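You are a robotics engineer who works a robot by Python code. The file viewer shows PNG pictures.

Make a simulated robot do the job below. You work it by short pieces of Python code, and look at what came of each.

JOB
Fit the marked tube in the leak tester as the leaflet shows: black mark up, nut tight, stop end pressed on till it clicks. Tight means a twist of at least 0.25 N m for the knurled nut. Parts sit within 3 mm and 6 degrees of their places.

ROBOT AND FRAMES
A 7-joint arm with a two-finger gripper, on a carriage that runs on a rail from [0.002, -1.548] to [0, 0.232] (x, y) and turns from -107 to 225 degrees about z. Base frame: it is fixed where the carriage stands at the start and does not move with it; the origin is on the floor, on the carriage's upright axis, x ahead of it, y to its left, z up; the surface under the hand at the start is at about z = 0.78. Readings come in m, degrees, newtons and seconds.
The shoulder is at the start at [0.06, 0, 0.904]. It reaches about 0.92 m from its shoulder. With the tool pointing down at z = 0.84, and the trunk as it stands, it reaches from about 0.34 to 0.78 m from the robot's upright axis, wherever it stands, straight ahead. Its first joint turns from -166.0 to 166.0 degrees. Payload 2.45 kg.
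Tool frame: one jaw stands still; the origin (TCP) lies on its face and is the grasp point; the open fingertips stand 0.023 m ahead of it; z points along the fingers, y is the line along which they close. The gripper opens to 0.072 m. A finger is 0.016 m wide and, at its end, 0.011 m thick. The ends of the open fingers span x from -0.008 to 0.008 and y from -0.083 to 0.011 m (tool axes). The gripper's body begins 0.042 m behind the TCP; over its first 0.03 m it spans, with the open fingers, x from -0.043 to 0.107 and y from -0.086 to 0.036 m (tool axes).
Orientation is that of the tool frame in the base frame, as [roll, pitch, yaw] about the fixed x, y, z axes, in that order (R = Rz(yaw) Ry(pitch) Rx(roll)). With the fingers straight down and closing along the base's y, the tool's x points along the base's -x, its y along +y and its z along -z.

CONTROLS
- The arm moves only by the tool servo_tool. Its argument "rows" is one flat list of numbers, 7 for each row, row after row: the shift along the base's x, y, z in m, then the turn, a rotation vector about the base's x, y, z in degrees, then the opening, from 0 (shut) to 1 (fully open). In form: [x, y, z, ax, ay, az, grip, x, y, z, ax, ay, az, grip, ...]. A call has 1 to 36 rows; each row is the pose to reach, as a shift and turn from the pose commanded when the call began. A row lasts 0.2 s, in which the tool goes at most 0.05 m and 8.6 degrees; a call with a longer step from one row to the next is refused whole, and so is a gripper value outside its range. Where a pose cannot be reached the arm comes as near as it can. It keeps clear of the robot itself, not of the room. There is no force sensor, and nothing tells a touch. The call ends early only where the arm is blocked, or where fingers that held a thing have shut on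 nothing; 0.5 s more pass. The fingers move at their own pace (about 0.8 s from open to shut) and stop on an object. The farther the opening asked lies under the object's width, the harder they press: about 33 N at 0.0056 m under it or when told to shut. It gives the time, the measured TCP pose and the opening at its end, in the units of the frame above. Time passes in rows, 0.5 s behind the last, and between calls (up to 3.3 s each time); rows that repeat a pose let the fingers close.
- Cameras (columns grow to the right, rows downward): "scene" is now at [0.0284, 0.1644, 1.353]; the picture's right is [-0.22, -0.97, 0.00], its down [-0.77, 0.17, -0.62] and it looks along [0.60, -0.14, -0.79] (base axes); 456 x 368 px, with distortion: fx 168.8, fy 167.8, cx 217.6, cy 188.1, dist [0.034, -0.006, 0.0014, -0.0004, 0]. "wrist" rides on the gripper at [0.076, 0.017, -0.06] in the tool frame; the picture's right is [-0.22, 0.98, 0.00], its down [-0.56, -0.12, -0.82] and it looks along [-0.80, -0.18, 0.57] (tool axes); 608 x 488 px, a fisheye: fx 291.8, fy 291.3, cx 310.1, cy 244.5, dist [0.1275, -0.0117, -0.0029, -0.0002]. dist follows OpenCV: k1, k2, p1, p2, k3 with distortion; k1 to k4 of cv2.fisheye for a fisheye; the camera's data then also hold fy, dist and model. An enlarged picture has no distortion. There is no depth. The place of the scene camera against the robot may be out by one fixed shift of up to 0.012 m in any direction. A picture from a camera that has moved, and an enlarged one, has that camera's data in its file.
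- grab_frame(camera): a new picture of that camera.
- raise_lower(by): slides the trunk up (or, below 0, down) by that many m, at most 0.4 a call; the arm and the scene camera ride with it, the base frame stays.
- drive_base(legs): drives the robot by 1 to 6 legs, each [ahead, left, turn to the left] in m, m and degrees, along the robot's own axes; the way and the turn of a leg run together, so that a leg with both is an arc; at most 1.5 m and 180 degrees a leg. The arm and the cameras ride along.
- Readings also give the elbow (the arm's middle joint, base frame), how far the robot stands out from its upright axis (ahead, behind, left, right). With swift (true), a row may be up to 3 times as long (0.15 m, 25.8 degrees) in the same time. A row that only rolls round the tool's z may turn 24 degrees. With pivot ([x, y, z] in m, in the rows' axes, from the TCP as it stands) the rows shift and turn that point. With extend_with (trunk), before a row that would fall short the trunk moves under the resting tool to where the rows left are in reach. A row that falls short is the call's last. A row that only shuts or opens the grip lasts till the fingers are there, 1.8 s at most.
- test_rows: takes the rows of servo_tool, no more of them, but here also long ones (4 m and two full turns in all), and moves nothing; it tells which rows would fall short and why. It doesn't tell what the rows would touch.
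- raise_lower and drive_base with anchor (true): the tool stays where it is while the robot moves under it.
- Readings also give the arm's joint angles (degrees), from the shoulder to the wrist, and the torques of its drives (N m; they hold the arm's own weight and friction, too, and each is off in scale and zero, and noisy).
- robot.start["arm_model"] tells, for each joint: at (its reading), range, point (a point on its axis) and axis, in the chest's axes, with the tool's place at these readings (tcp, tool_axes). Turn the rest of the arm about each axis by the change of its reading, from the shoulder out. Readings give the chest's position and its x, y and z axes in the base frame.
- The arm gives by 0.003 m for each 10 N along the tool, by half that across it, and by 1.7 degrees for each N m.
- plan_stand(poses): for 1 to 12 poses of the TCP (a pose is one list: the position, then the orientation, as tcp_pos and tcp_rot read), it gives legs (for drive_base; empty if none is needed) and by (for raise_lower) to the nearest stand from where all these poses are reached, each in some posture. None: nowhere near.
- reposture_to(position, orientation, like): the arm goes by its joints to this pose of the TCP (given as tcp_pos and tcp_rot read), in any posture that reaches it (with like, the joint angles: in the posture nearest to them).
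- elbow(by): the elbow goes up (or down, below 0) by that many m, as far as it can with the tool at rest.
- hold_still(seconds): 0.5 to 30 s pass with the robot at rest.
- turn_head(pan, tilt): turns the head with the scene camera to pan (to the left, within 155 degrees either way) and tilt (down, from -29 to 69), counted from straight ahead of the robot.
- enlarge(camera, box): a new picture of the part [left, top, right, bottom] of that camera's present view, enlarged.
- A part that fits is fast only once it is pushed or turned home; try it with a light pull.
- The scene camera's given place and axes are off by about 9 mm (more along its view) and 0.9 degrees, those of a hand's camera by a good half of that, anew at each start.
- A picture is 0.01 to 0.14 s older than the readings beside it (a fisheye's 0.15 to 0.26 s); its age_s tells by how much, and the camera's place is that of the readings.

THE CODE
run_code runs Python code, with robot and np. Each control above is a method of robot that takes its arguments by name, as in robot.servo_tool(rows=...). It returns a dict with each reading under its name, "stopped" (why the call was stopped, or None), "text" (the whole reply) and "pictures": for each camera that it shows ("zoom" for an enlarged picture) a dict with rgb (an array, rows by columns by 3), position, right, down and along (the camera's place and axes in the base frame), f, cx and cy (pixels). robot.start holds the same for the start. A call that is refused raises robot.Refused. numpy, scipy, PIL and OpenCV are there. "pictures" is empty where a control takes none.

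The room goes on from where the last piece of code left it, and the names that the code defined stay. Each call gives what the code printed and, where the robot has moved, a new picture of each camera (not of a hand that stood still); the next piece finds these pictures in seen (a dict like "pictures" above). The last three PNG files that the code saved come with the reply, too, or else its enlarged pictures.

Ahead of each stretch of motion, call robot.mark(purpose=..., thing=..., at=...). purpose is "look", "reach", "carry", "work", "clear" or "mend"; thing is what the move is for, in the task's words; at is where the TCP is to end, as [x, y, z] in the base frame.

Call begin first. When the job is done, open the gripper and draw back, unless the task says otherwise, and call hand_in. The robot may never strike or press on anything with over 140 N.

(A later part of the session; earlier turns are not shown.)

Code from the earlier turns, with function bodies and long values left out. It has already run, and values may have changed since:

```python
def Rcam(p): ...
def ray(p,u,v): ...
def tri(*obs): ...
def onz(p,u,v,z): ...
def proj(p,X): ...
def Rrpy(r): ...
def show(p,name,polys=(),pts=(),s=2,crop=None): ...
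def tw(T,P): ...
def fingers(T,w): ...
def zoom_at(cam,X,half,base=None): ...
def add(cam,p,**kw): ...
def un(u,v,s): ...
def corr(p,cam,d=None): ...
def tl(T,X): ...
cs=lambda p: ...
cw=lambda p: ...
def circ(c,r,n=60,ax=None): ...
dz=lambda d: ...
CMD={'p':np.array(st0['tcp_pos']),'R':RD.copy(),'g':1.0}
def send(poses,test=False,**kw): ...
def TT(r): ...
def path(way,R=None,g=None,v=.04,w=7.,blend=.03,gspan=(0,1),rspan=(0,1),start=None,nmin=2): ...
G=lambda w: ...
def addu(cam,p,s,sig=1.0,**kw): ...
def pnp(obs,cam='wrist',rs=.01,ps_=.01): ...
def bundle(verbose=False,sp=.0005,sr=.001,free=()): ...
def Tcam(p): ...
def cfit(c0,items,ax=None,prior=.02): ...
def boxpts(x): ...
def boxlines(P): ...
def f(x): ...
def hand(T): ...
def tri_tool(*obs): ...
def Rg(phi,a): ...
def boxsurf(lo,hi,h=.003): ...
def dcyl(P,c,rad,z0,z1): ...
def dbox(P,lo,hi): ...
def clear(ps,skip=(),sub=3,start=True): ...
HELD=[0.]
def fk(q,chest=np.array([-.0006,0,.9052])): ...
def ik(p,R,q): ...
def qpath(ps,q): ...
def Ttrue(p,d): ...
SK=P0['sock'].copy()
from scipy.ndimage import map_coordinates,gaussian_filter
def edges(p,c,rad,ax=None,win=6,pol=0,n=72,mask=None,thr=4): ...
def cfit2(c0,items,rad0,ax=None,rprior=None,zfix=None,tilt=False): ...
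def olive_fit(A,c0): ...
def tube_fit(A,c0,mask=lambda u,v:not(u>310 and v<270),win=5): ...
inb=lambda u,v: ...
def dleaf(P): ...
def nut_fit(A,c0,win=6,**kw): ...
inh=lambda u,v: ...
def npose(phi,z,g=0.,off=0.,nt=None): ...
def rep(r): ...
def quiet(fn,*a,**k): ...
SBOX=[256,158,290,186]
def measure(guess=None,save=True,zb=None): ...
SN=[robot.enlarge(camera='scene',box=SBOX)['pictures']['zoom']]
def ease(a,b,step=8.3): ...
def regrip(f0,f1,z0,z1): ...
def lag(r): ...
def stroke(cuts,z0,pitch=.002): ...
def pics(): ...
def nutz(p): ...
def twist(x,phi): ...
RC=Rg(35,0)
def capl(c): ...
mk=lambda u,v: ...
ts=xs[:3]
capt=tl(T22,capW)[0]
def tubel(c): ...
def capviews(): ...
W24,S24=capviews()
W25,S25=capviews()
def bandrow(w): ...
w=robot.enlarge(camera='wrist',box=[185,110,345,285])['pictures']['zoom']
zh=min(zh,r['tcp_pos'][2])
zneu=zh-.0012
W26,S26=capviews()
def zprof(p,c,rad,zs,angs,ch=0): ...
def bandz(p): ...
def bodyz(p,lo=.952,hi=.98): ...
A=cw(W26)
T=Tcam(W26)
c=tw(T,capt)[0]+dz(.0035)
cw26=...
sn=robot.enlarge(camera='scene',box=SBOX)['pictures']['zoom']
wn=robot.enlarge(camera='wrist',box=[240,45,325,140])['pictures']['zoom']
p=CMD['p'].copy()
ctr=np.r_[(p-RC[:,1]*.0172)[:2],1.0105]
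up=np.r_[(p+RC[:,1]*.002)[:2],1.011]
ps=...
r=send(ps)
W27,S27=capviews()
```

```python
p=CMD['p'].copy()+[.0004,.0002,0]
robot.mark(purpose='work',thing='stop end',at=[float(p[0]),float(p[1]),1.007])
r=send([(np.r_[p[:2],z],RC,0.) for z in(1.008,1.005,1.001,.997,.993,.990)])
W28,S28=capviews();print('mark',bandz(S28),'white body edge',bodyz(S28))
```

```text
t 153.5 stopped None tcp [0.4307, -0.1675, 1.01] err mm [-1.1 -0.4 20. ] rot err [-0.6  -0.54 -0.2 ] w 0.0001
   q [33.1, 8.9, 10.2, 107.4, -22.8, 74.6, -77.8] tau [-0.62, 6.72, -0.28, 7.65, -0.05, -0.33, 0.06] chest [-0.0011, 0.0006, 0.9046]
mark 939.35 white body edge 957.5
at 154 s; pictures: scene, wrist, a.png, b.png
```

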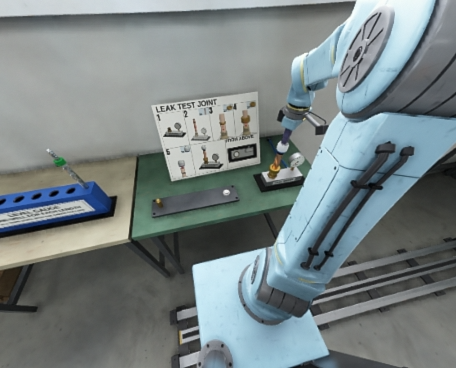

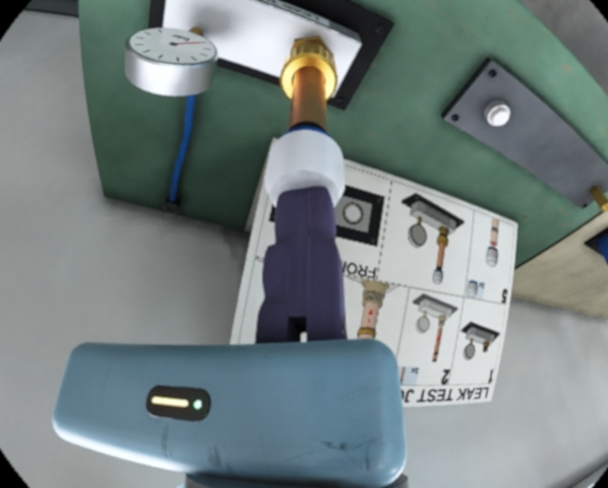

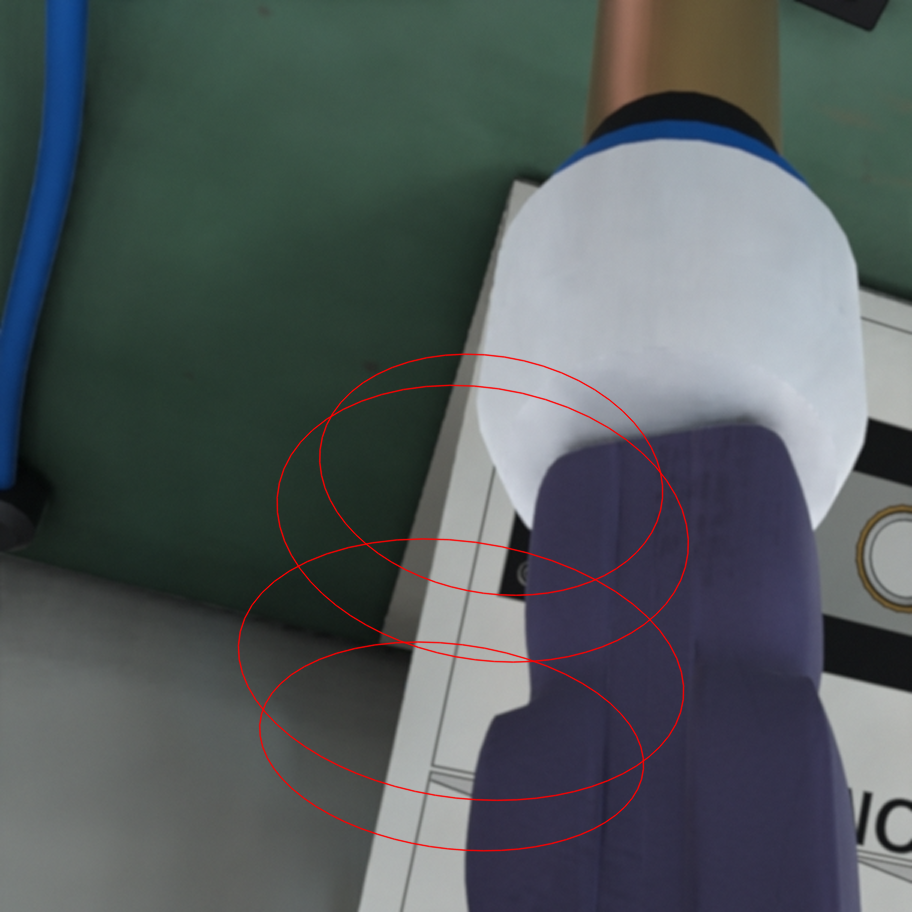

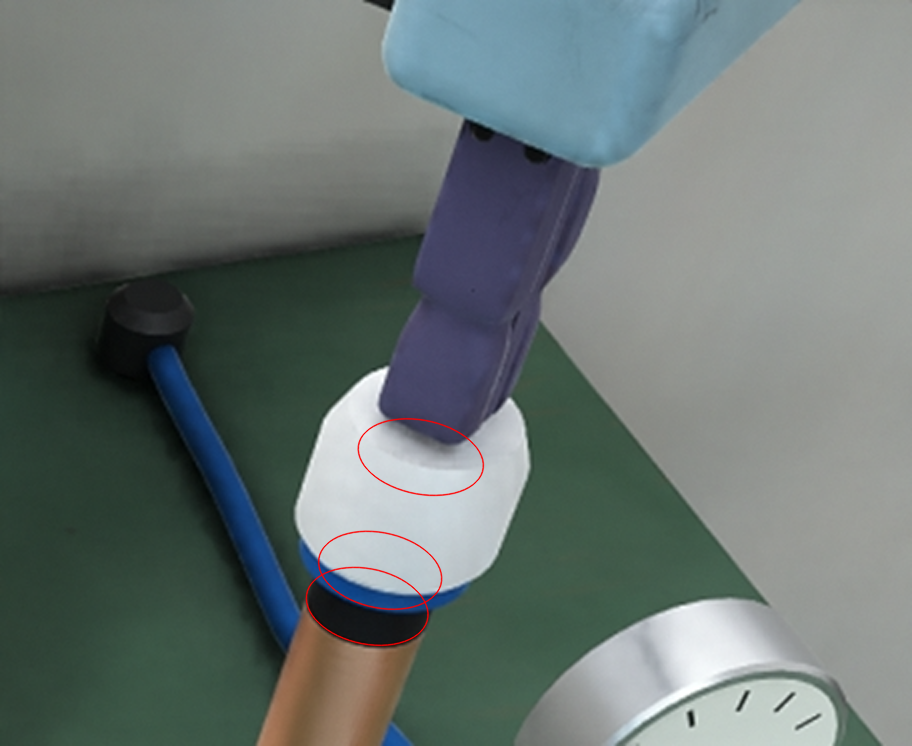

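```python
p=CMD['p'].copy();end=np.r_[p[0]-.03,p[1],1.13]
a_=[(np.r_[p[:2],z],RC,0.) for z in(1.000,1.012)]
ps=a_+path([np.r_[p[:2],1.06],end],g=1.0,v=.035,blend=.03,gspan=(.1,1),start=a_[-1])
robot.mark(purpose='clear',thing='stop end',at=[float(a) for a in end])
r=send(ps)
fin=robot.enlarge(camera='scene',box=[248,132,318,196])['pictures']['zoom'];s=robot.enlarge(camera='scene',box=[262,122,308,160])['pictures']['zoom']
print('mark',bandz(s),'white body edge',bodyz(s))
show(cs(fin),'a',[np.array([np.r_[SK[:2],.83],np.r_[SK[:2],1.0]])]);show(robot.enlarge(camera='scene',box=[130,85,340,240])['pictures']['zoom'],'b')
```

```text
t 155.7 stopped None tcp [0.4015, -0.1677, 1.1318] err mm [-0.3 -0.6  1.8] rot err [-0.02 -0.14 -0.1 ] w 0.0718
   q [34.3, 2.0, 8.4, 93.7, -31.6, 101.4, -92.1] tau [-0.56, -11.27, 0.06, -7.5, -0.2, -0.27, 0.05] chest [0.0004, -0.0005, 0.9045]
mark 939.3 white body edge 957.55
at 156 s; pictures: scene, wrist, a.png, b.png
```

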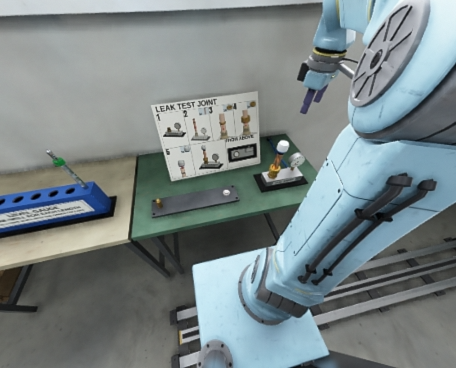

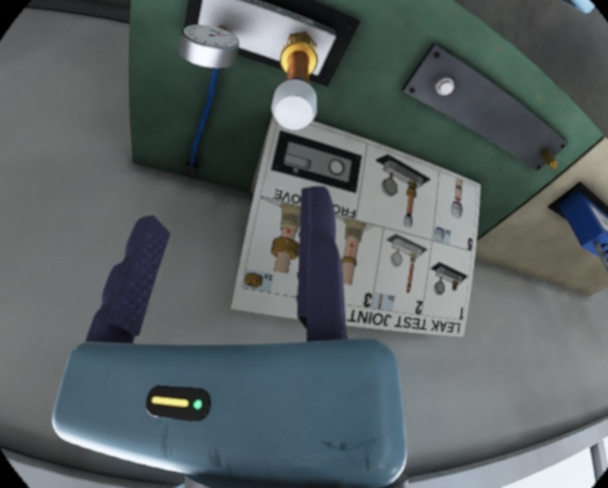

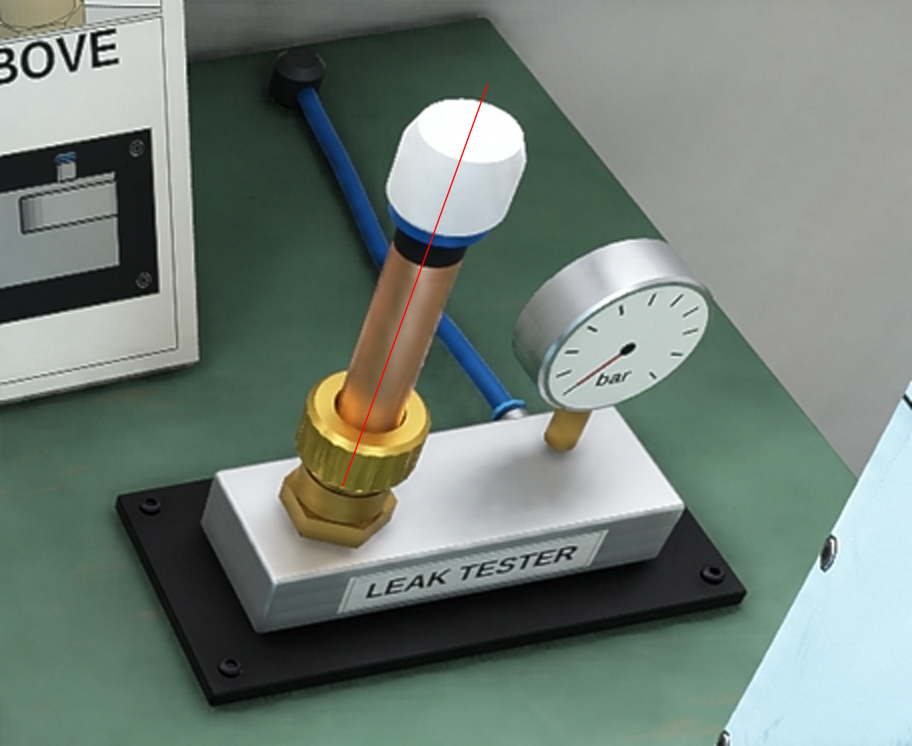

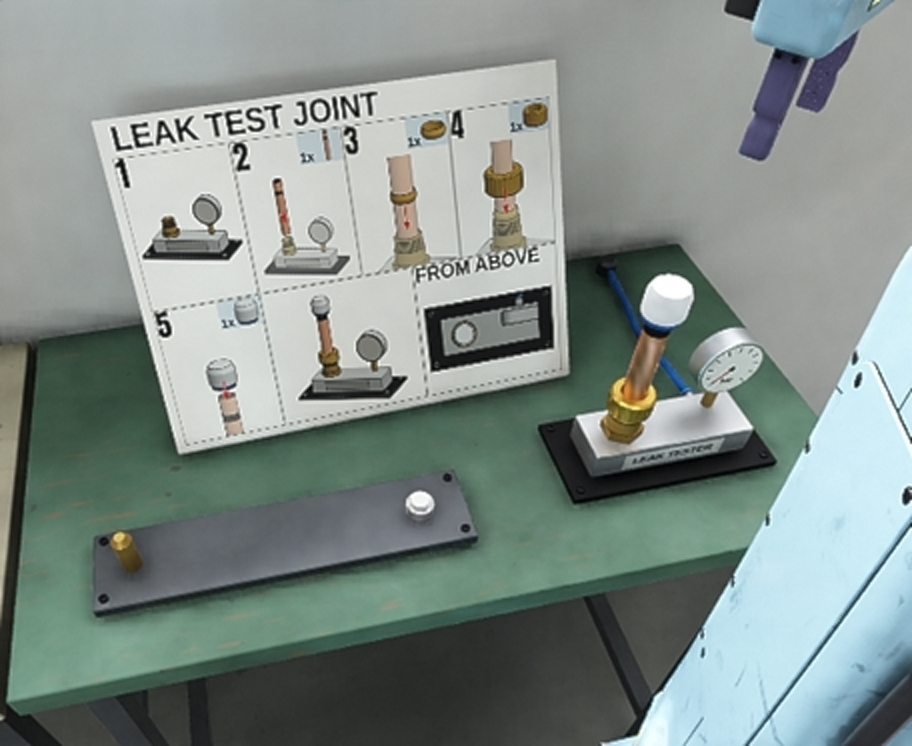

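Request:
hand_in()

```text
Handed in.
```

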